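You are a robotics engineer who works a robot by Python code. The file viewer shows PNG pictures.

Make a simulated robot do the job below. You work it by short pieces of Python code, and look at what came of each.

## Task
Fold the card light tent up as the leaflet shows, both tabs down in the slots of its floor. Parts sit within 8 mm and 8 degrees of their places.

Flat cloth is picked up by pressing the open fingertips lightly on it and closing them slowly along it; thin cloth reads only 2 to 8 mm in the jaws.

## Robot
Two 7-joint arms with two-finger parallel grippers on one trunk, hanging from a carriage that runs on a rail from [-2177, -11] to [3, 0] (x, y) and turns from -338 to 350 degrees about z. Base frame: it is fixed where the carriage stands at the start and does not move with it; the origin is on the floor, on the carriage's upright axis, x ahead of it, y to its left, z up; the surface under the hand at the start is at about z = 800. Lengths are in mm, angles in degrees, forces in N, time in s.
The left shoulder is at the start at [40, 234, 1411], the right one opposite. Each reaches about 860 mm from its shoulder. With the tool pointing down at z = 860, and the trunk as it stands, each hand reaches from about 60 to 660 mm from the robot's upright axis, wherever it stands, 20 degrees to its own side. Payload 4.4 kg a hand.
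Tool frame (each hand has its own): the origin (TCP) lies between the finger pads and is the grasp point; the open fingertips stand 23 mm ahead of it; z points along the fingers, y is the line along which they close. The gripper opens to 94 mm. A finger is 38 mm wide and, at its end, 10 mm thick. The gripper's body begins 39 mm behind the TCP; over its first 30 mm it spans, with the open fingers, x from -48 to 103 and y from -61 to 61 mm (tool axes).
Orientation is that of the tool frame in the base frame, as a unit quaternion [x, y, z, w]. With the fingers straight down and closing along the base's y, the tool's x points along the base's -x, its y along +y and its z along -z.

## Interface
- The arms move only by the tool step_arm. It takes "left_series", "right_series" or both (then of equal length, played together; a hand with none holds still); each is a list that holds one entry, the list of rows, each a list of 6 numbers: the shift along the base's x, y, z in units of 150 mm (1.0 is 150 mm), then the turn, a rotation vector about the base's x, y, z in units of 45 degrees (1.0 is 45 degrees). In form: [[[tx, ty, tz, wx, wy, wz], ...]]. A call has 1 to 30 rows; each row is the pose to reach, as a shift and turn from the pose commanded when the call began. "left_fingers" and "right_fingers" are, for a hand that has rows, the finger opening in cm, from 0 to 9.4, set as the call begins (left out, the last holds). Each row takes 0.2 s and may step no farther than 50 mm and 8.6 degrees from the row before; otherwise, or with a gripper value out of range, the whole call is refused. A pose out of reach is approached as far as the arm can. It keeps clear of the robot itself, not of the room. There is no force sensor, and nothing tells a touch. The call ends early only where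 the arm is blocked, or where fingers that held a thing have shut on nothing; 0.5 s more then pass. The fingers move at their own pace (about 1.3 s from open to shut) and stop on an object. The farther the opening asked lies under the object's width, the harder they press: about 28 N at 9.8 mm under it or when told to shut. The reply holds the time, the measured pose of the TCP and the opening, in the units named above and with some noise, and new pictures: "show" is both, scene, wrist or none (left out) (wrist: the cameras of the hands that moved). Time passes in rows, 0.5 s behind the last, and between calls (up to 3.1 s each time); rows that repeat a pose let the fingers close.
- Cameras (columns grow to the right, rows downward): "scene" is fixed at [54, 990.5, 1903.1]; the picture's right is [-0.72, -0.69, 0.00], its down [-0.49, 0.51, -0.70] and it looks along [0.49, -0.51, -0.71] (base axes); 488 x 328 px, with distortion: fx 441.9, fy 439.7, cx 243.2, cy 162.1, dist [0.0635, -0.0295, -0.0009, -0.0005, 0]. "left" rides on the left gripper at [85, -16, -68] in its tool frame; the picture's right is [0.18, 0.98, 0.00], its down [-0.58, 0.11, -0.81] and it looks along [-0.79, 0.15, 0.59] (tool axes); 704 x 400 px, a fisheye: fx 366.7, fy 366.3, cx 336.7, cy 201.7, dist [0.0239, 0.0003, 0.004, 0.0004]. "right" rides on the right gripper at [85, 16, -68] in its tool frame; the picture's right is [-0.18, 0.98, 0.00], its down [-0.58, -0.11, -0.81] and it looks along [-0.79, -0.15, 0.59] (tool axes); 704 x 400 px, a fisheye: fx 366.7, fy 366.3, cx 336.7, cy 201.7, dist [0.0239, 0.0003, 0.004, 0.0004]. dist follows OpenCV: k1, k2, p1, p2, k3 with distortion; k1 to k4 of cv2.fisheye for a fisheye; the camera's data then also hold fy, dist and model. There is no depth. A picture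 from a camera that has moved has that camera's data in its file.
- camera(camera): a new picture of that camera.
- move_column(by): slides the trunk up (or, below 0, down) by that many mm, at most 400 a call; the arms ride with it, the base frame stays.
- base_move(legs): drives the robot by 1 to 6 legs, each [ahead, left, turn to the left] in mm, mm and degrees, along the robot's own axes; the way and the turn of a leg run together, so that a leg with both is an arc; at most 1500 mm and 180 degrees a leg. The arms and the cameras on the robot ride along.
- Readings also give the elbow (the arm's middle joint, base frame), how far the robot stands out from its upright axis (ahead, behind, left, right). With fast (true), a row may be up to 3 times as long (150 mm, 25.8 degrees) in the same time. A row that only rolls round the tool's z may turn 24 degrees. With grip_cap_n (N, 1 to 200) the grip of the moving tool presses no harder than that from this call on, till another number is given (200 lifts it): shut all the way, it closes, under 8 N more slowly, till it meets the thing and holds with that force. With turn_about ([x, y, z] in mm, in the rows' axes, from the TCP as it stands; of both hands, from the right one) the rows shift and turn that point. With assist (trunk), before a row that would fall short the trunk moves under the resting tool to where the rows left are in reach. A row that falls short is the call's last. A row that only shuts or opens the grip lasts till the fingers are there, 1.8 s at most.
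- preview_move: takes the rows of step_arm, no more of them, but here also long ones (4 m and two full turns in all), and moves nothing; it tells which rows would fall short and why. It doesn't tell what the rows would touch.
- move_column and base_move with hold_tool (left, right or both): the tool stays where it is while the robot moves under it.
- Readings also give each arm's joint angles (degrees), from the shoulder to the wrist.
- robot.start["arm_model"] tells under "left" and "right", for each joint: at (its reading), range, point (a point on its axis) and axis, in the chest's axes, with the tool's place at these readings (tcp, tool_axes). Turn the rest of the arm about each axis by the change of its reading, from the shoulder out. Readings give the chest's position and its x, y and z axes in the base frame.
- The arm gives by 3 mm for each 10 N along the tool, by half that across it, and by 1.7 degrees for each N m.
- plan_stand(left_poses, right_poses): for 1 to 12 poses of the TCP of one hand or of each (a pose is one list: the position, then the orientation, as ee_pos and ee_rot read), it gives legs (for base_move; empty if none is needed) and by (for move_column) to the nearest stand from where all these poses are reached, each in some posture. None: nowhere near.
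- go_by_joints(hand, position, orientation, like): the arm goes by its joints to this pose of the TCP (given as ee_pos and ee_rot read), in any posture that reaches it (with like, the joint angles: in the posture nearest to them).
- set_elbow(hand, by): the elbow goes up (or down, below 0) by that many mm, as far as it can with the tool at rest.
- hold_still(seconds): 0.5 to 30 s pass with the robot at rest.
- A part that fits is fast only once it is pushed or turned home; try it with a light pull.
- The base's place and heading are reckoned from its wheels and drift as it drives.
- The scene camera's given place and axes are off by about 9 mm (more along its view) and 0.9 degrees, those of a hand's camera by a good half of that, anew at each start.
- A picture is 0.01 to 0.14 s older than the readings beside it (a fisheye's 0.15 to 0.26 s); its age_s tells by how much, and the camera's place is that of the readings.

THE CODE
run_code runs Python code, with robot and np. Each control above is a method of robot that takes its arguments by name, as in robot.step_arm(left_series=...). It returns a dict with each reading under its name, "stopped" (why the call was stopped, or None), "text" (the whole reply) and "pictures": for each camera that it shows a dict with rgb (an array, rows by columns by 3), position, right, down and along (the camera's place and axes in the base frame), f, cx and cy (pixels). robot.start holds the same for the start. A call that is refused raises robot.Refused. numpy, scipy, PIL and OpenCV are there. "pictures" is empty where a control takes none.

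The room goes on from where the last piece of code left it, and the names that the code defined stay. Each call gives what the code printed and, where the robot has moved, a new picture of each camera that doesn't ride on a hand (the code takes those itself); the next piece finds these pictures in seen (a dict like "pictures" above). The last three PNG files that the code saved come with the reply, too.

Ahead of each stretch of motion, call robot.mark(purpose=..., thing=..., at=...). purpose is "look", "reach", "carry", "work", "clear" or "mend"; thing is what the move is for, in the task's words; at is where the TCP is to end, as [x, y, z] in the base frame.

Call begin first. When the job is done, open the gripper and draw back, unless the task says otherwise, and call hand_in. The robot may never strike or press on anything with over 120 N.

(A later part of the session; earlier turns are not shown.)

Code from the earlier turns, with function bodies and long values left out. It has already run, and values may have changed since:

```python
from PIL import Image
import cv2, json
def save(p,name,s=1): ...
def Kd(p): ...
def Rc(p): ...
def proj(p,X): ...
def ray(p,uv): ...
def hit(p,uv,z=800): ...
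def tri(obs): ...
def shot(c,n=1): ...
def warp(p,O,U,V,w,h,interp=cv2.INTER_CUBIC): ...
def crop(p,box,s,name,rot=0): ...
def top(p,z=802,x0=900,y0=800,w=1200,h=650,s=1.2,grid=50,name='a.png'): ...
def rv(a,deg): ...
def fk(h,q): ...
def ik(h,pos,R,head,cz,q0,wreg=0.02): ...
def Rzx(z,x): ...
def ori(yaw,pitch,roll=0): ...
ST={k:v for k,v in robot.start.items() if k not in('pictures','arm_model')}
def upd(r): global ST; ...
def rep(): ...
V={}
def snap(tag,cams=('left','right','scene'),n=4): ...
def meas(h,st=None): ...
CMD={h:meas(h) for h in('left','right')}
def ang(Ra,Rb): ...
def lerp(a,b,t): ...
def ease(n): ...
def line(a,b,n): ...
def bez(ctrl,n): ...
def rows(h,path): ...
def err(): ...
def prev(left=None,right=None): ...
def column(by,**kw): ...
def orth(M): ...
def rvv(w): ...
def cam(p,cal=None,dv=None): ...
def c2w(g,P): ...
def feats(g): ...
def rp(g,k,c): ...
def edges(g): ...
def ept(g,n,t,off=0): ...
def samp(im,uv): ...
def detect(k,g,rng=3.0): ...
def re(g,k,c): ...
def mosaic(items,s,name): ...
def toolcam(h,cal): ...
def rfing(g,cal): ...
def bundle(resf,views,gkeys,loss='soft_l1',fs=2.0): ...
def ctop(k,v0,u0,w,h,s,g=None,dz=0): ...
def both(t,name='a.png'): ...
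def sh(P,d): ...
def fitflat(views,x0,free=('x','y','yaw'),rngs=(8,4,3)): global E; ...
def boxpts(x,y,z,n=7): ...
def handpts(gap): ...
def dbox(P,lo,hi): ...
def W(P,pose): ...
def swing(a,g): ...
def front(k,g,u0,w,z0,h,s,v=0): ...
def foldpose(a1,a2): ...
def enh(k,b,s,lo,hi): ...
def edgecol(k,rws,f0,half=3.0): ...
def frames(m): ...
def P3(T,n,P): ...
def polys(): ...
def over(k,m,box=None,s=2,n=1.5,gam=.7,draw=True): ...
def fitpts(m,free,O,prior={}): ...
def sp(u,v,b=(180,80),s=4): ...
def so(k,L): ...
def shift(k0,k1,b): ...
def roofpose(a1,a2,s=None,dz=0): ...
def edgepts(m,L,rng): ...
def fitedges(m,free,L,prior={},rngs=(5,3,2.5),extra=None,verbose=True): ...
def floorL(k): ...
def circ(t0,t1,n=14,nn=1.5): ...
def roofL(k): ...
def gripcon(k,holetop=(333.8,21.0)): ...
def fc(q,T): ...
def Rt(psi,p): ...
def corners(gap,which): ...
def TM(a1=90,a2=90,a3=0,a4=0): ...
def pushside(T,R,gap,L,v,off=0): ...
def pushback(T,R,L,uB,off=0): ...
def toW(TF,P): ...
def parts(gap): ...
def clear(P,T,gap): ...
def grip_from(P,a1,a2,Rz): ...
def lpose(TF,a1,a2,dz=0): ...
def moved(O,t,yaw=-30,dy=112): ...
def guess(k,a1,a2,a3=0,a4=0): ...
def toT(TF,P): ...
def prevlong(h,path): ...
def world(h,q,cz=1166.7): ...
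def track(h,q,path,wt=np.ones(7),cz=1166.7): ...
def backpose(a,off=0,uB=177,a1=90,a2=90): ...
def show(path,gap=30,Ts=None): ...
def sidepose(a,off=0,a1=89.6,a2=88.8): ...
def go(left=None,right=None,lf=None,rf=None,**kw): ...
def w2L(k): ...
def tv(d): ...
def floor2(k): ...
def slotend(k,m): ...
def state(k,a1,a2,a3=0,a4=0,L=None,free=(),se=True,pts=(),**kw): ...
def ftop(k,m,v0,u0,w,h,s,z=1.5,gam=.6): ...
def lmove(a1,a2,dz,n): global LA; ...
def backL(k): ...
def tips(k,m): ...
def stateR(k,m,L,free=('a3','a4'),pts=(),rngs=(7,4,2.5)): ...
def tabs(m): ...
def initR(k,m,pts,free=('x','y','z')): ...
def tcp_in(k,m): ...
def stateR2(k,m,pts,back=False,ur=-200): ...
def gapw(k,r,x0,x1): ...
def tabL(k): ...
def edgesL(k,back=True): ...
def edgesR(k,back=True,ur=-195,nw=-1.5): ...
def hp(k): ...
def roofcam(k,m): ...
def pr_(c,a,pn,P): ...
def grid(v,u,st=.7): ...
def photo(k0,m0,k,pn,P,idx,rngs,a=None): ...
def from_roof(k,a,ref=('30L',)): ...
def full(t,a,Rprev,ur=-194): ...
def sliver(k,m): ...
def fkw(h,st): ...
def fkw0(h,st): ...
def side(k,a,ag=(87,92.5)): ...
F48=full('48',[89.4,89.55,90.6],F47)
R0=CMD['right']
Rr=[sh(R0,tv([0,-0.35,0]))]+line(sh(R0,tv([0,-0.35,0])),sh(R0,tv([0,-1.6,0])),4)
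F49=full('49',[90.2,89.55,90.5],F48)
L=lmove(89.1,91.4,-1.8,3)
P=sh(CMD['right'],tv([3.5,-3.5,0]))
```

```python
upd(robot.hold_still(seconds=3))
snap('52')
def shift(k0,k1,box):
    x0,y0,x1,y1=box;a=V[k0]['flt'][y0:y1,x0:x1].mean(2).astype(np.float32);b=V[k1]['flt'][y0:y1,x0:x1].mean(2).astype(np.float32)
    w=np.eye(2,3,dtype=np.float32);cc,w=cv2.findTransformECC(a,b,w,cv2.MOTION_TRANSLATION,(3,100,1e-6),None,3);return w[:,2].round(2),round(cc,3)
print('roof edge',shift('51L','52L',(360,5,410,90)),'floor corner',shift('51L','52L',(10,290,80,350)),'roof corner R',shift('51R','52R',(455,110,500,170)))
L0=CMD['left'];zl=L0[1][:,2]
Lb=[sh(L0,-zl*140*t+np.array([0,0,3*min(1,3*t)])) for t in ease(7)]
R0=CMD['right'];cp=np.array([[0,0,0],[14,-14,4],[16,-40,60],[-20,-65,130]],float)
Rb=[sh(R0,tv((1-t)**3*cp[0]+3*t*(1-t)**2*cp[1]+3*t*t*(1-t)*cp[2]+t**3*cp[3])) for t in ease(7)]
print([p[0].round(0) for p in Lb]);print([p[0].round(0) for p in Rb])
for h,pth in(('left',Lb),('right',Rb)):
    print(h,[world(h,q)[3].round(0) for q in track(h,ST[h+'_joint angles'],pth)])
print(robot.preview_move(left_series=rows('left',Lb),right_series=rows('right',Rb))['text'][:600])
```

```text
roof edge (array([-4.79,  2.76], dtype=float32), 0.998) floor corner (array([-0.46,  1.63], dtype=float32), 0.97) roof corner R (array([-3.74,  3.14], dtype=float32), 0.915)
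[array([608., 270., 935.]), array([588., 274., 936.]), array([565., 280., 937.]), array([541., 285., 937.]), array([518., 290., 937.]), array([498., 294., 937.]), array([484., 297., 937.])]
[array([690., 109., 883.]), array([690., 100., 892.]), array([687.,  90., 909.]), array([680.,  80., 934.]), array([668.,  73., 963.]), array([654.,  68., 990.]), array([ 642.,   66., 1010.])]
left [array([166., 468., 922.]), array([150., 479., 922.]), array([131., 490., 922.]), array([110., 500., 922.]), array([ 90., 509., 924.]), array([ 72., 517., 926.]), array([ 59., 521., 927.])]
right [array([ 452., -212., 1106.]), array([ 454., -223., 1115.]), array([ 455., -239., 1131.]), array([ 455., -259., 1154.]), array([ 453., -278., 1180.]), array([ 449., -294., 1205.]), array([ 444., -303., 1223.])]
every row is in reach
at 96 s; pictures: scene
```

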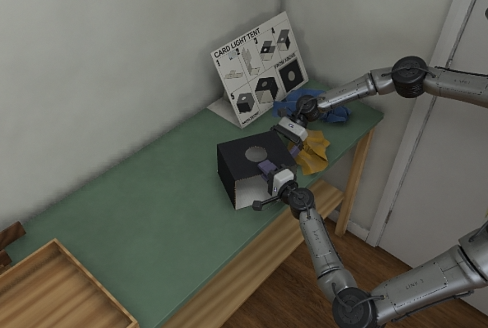

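```python
err()
Image.fromarray(np.hstack([enh(k,(0,0,200,360),4,0,220) for k in('51L','52L')])).save('a.png')
Image.fromarray(np.vstack([enh(k,(100,40,560,260),3,0,160) for k in('51R','52R')])).save('b.png')
Image.fromarray(np.hstack([enh(k,(230,0,450,300),4,0,220) for k in('51L','52L')])).save('c.png')
print('bg L',shift('51L','52L',(560,350,690,398)),'bg R',shift('51R','52R',(5,140,60,260)),'floor corner R',shift('51R','52R',(415,215,450,245)),'wall corner R',shift('51R','52R',(402,190,428,212)))
```

```text
left at [620.1 266.1 933.8] d [-1.06 -1.06 -0.53] dr [-0.04 -0.28  0.68] gap 14.5 q [37.4, 33.3, -50.1, 94.3, -27.3, -21.8, -15.9] elb [175.9, 456.5, 920.0]
right at [689.  115.4 879.9] d [-0.04  0.97 -0.55] dr [-0.19  0.24 -0.04] gap 93.7 q [82.7, 11.7, -118.5, 47.6, -2.6, 38.4, -93.7] elb [451.8, -209.4, 1103.4]
stopped None chest [-1.2, 0.4, 1165.4] t 96.3
bg L (array([ 0.28, -0.81], dtype=float32), 0.954) bg R (array([-0.27,  0.24], dtype=float32), 0.821) floor corner R (array([-1.17,  0.95], dtype=float32), 0.991) wall corner R (array([-1.23,  0.75], dtype=float32), 0.996)
at 96 s; pictures: a.png, b.png, c.png
```

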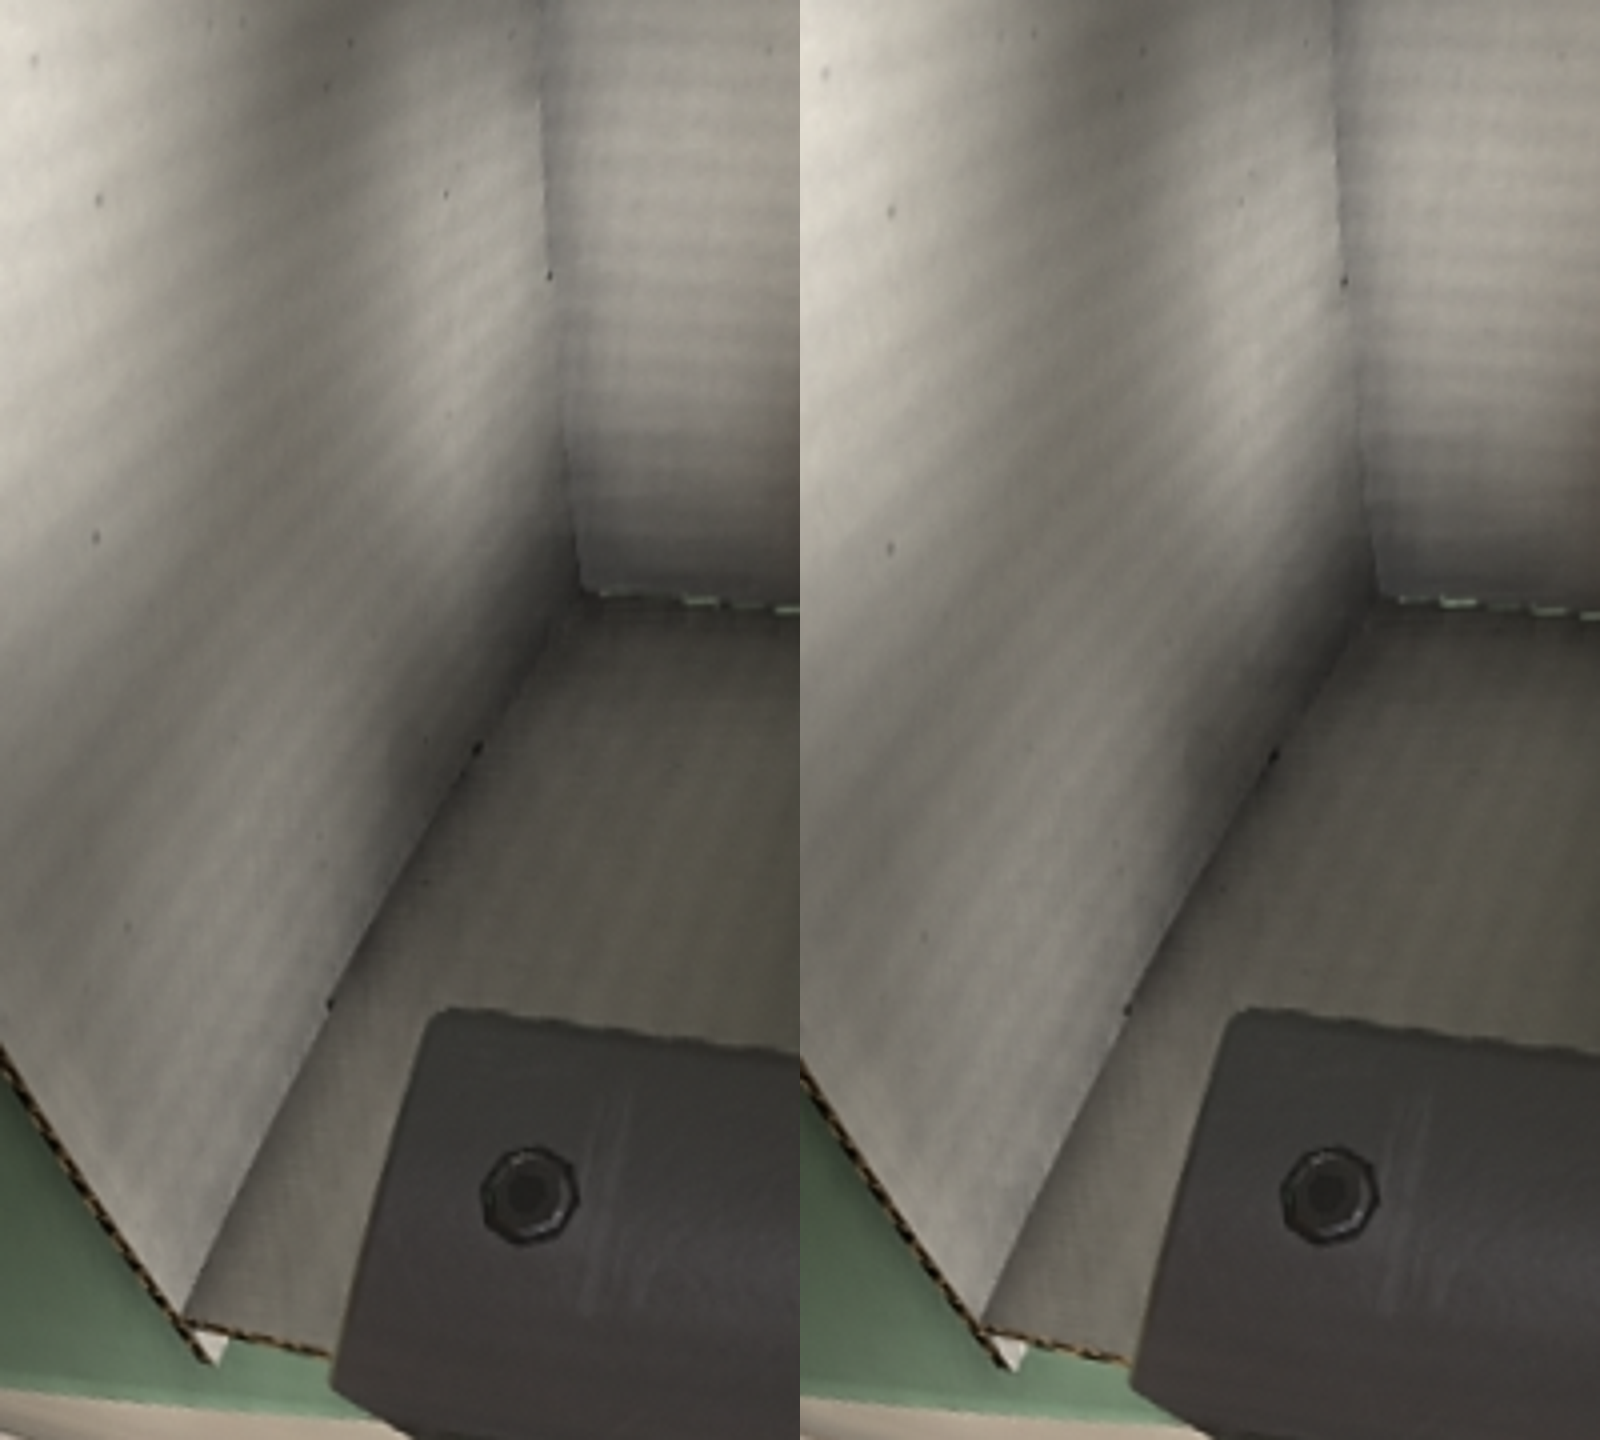

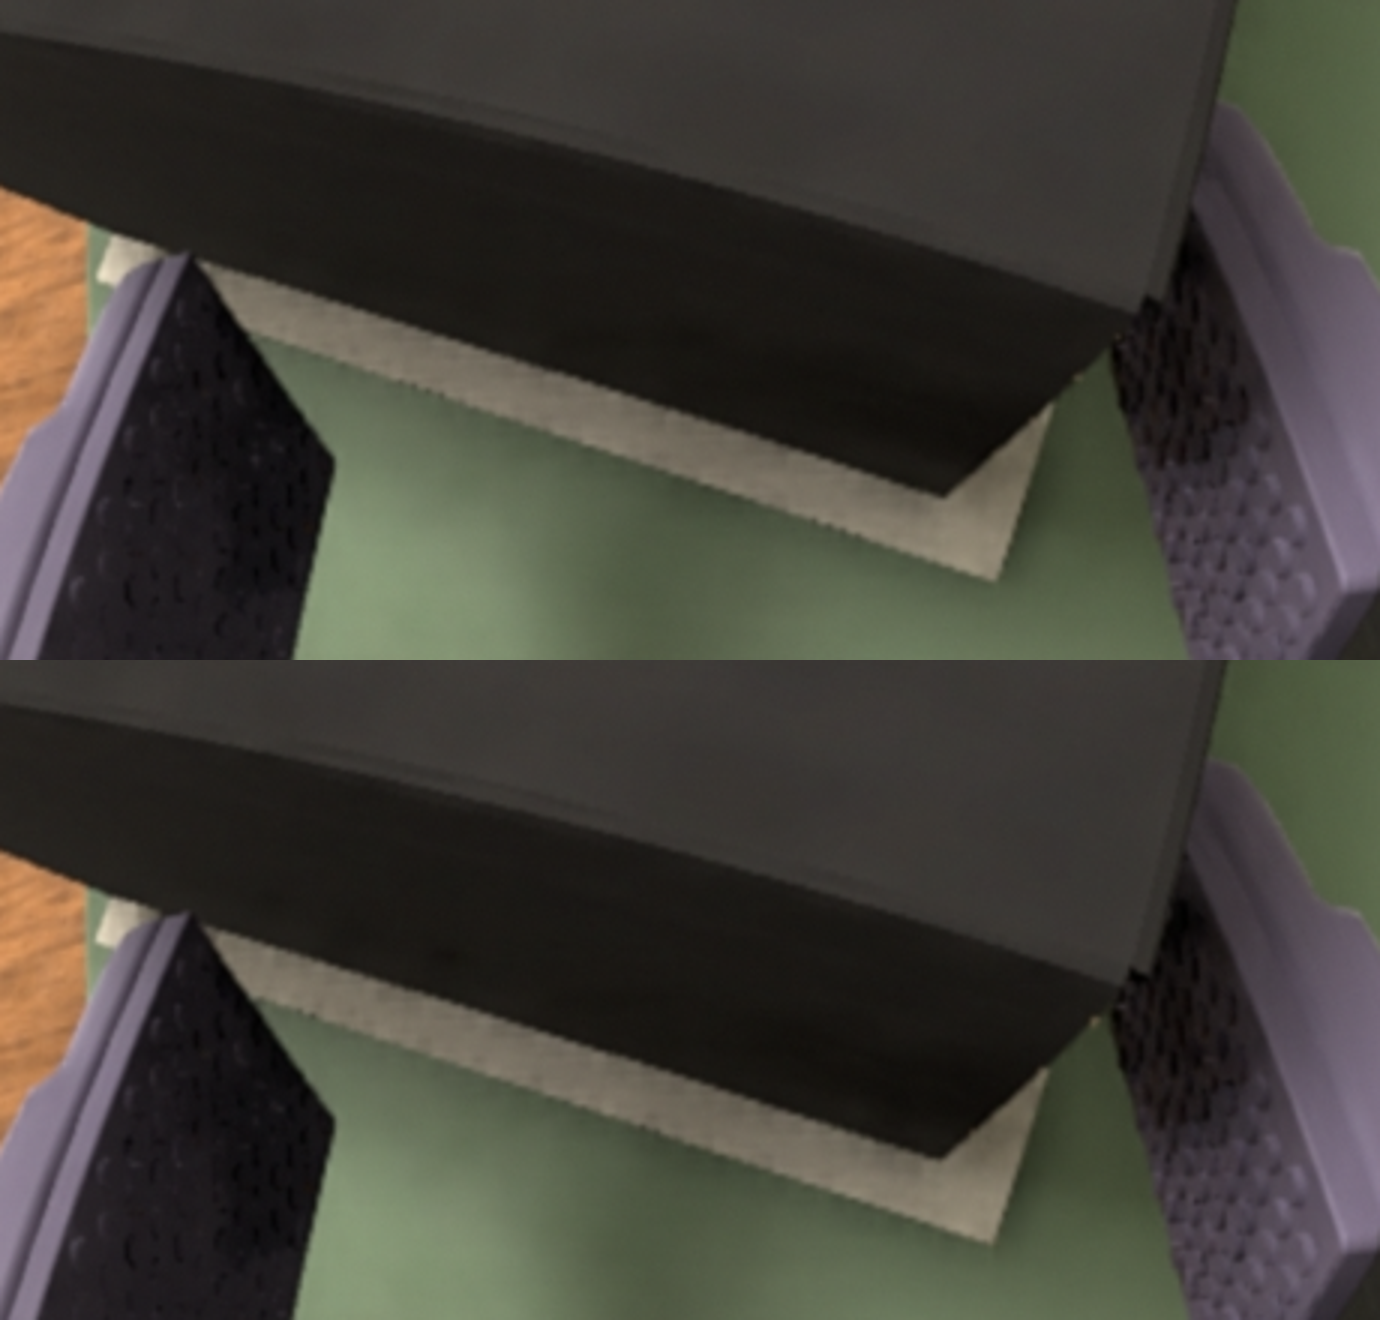

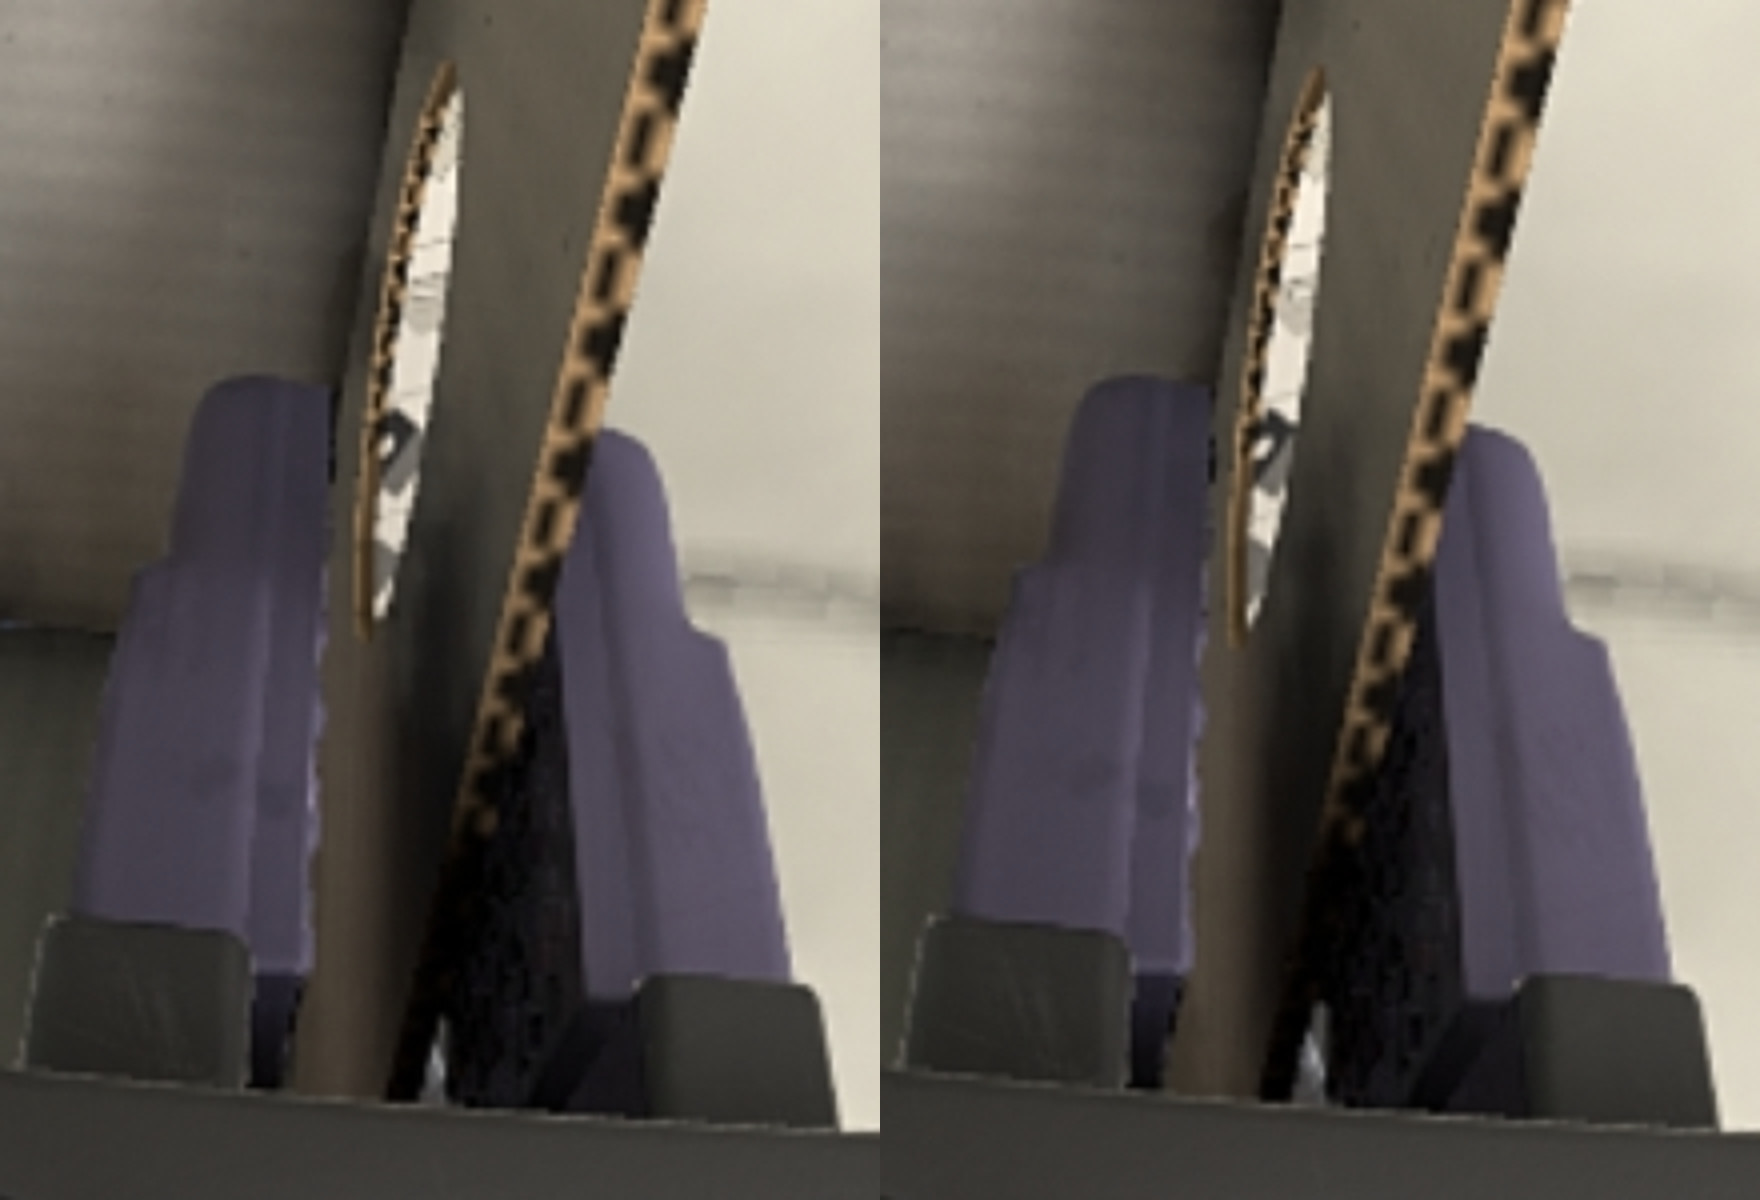

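```python
cp=np.array([[0,0,0],[15,-14,4],[20,-40,60],[-5,-55,140]],float)
Rb=[sh(R0,tv((1-t)**3*cp[0]+3*t*(1-t)**2*cp[1]+3*t*t*(1-t)*cp[2]+t**3*cp[3])) for t in ease(8)]
Lb=[sh(L0,-zl*140*t**1.3+np.array([0,0,3*min(1,10*t)])) for t in ease(8)]
robot.mark(purpose='clear',thing='card light tent',at=[float(v) for v in Lb[-1][0]])
go(left=Lb,right=Rb,lf=6.0)
snap('53')
both('53','a.png')
crop(V['53S'],(180,90,340,230),6,'b.png')
```

```text
left at [485.9 296.8 935.1] d [ 1.42 -0.66 -1.91] dr [-0.04 -0.28  0.68] gap 59.5 q [20.2, 48.7, -44.0, 118.7, -33.1, -28.2, -10.3] elb [60.5, 522.0, 929.7]
right at [ 659.    69.9 1018.8] d [-0.58  2.18 -1.65] dr [-0.12  0.17 -0.08] gap 93.7 q [102.4, 24.4, -123.7, 74.2, -2.8, 32.5, -83.9] elb [445.5, -292.4, 1223.2]
stopped None chest [-1.1, 0.4, 1165.7] t 99.0
at 99 s; pictures: scene, a.png, b.png
```

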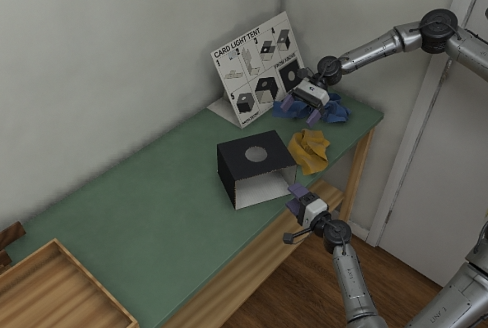

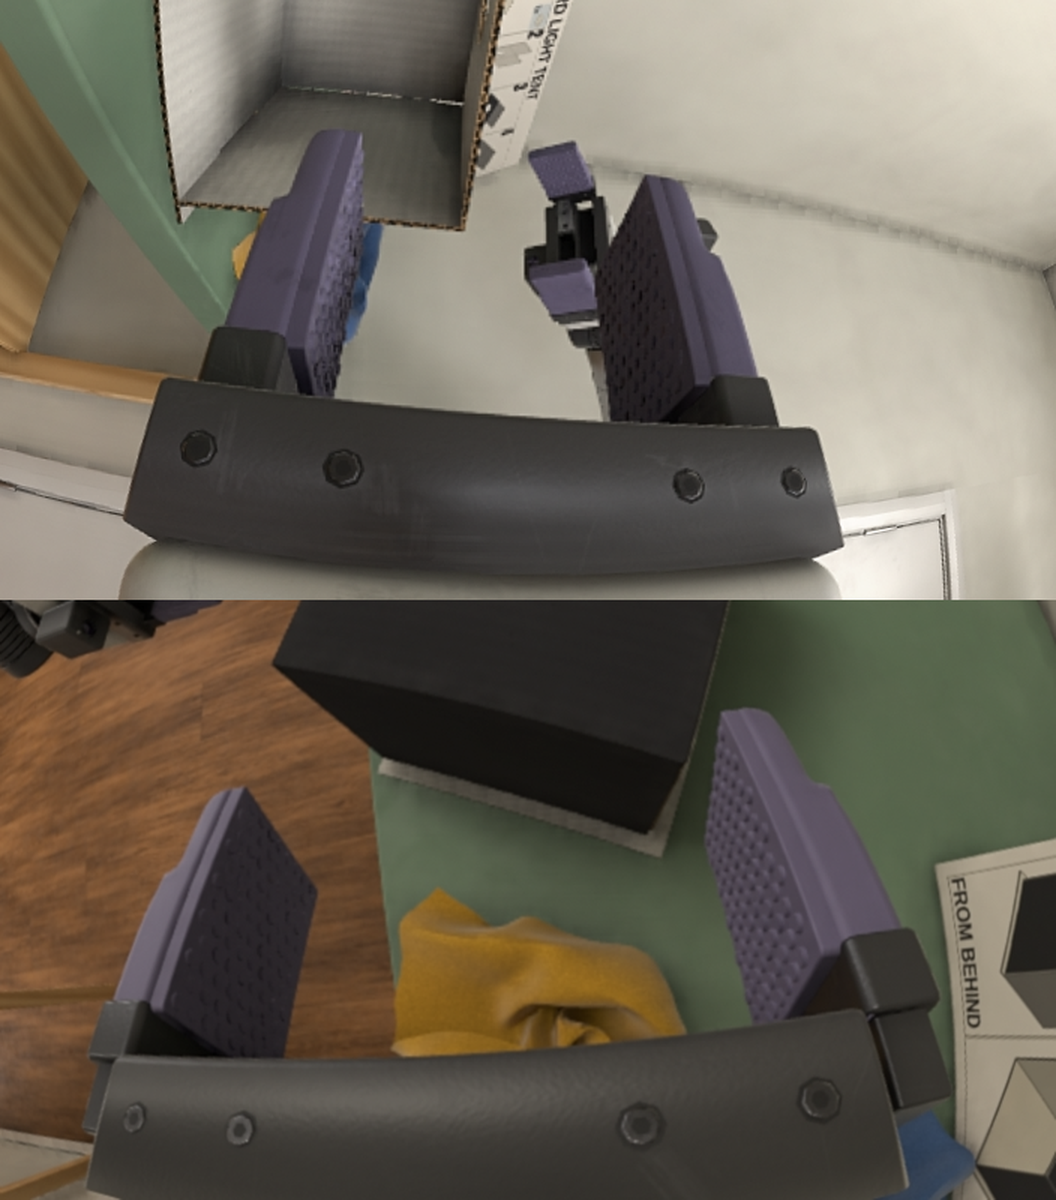

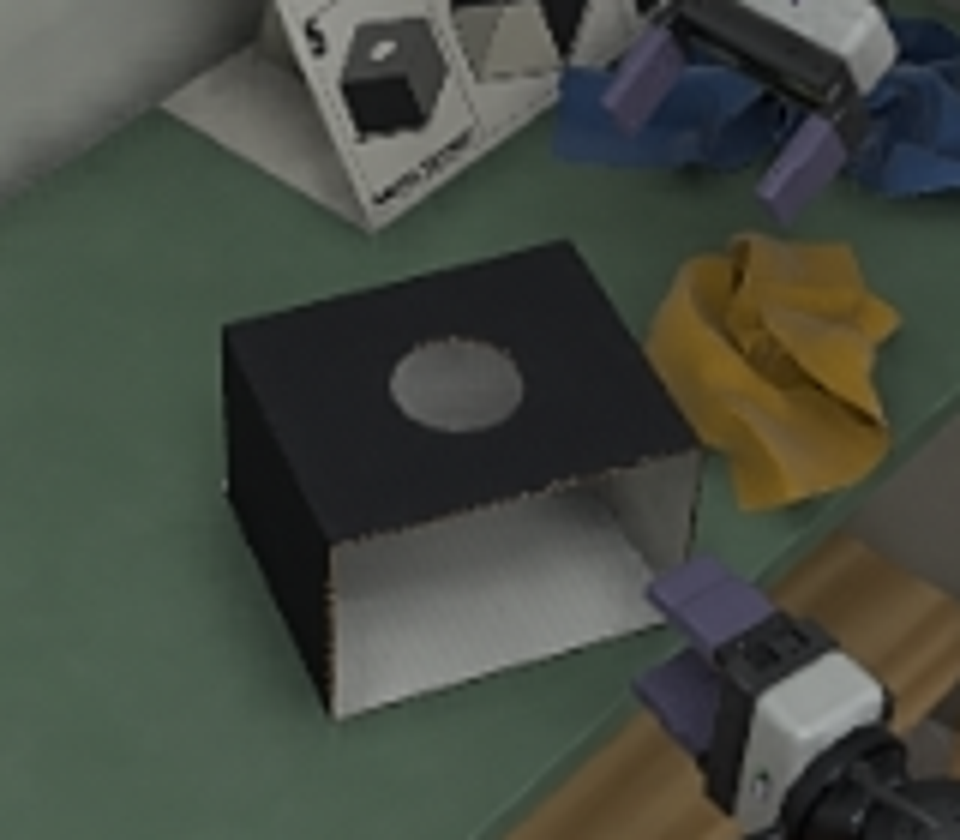

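```python
upd(robot.hold_still(seconds=6))
snap('54')
print('roof corner L',shift('53L','54L',(290,130,330,165)),'floor corner L',shift('53L','54L',(105,120,140,160)),'roof corner R',shift('53R','54R',(165,25,215,65)),'floor corner R',shift('53R','54R',(415,140,460,185)))
Image.fromarray(np.hstack([enh(k,(95,0,335,170),4,0,220) for k in('53L','54L')])).save('a.png')
s0=V['0S']['rgb'];s1=V['54S']['rgb']
Image.fromarray(np.hstack([s0,s1])).resize((1952,656),Image.LANCZOS).save('b.png')
Image.fromarray(np.hstack([s0[0:200,190:400],s1[0:200,190:400]])).resize((1680,800),Image.LANCZOS).save('c.png')
```

```text
roof corner L (array([-0.08,  0.14], dtype=float32), 0.997) floor corner L (array([-0.01,  0.17], dtype=float32), 0.987) roof corner R (array([-0.62,  1.12], dtype=float32), 0.997) floor corner R (array([-0.51,  0.84], dtype=float32), 0.997)
at 105 s; pictures: scene, a.png, b.png, c.png
```

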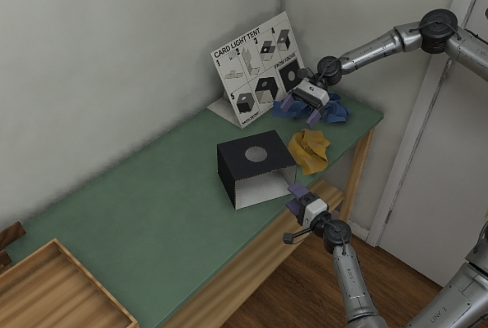

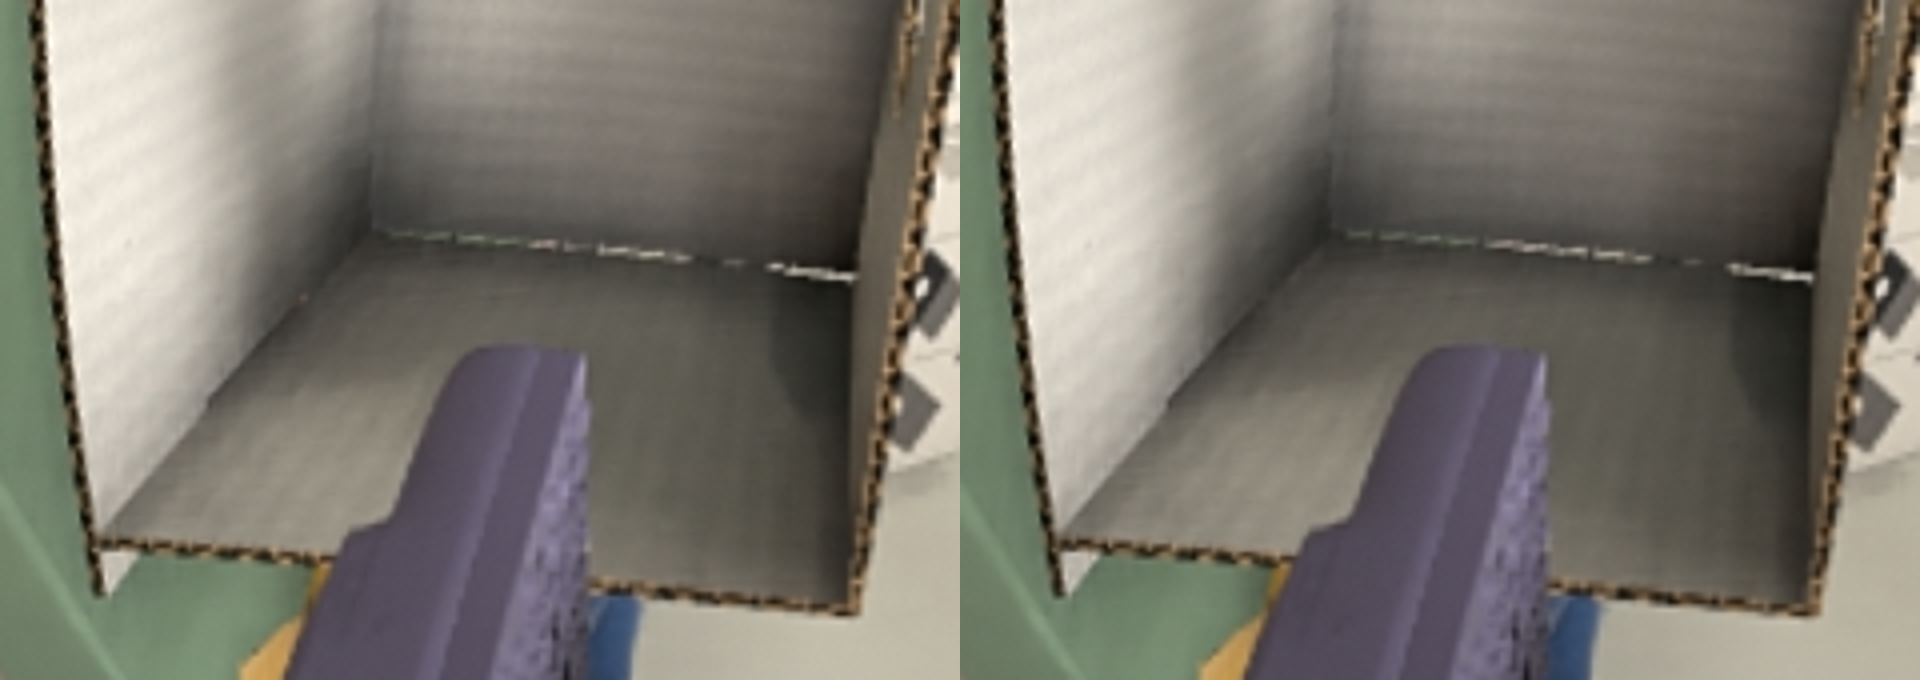

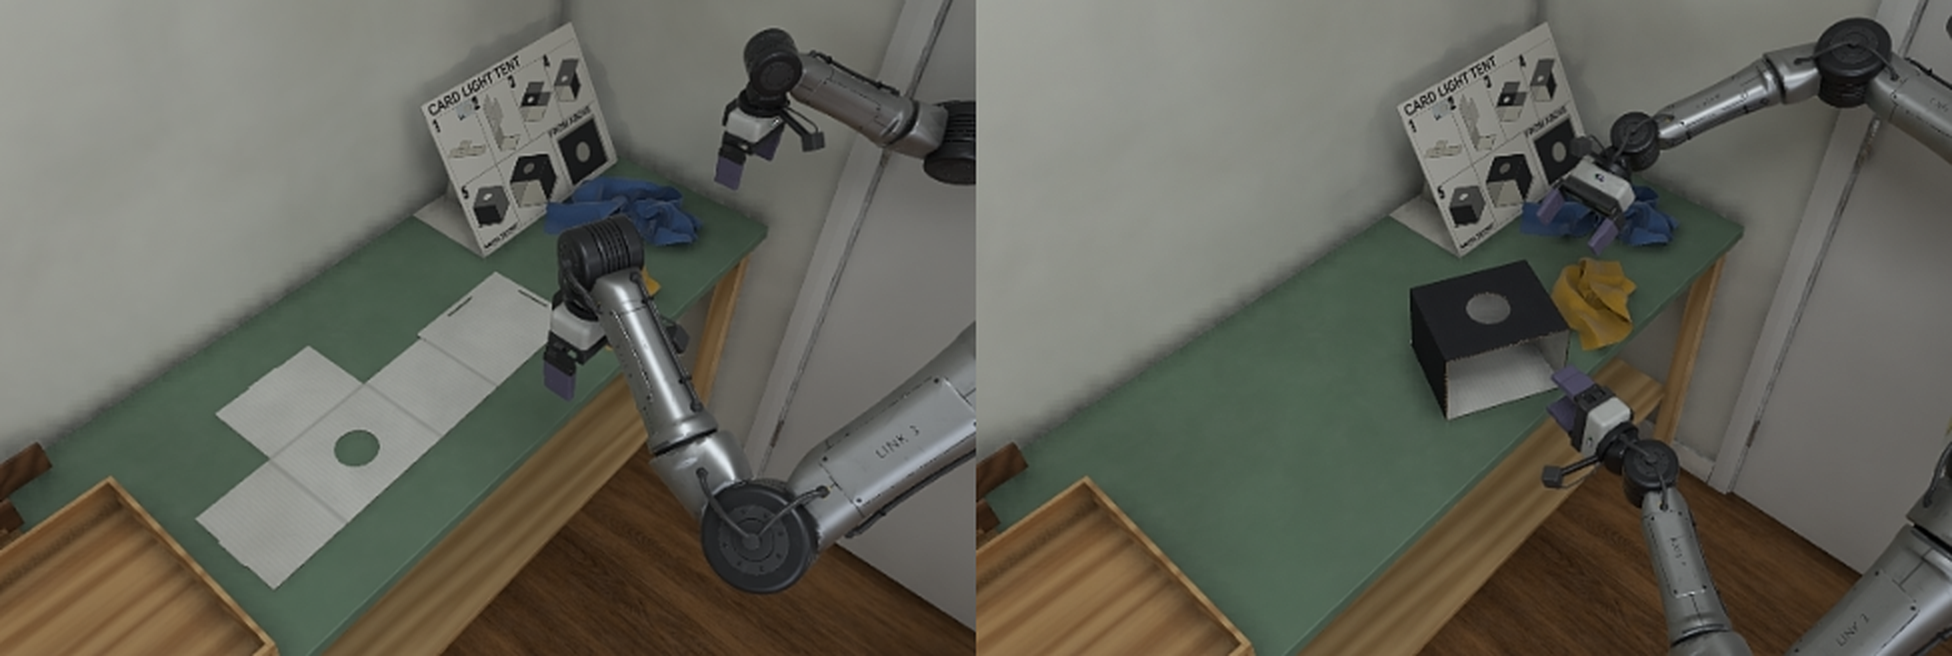

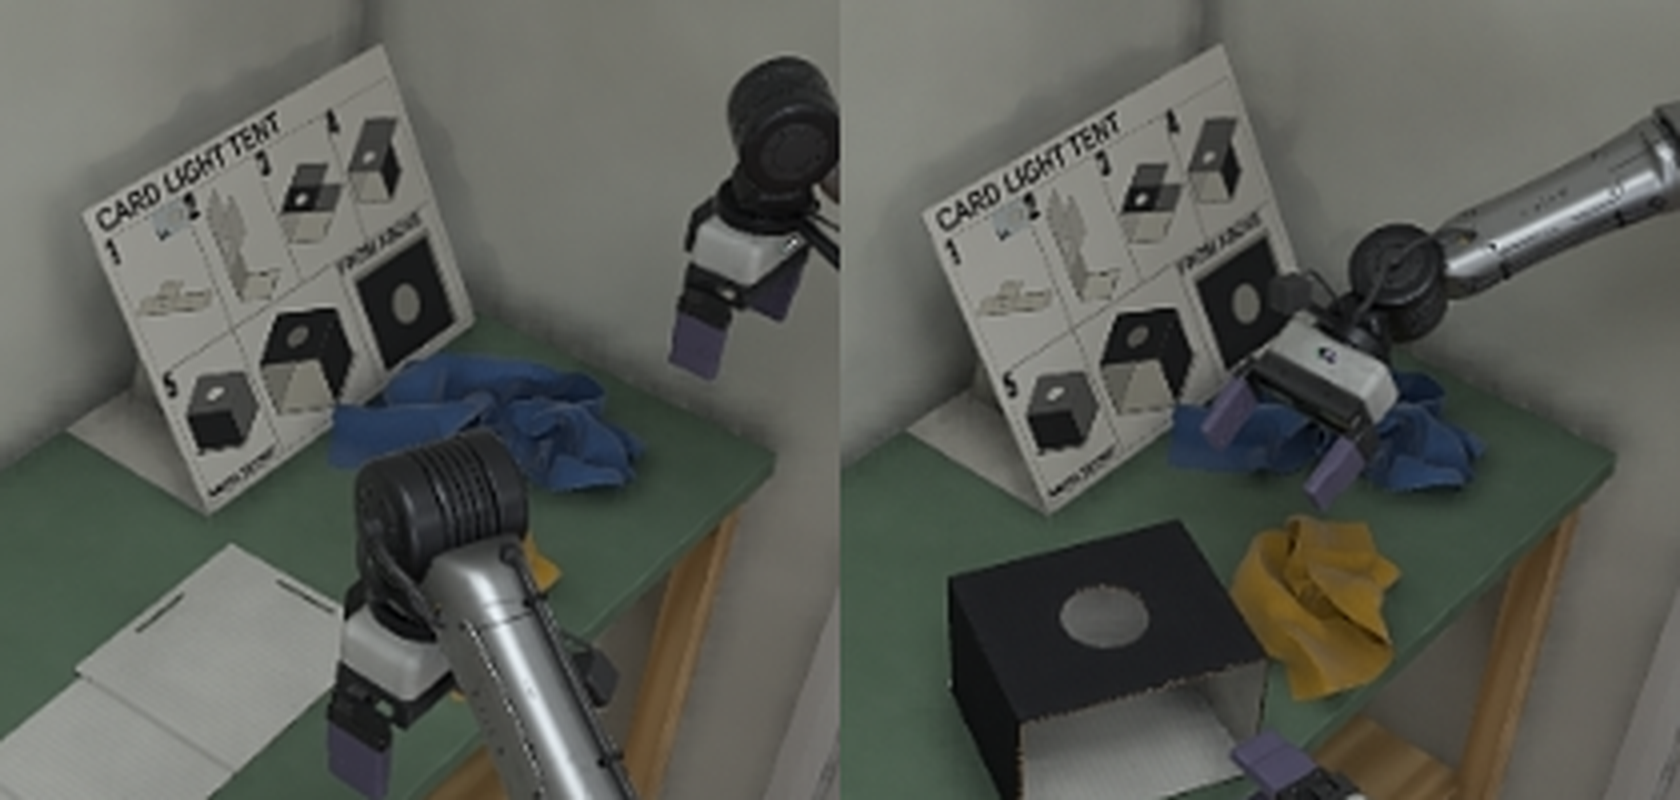

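Request:
hand_in()

```text
Handed in.
```

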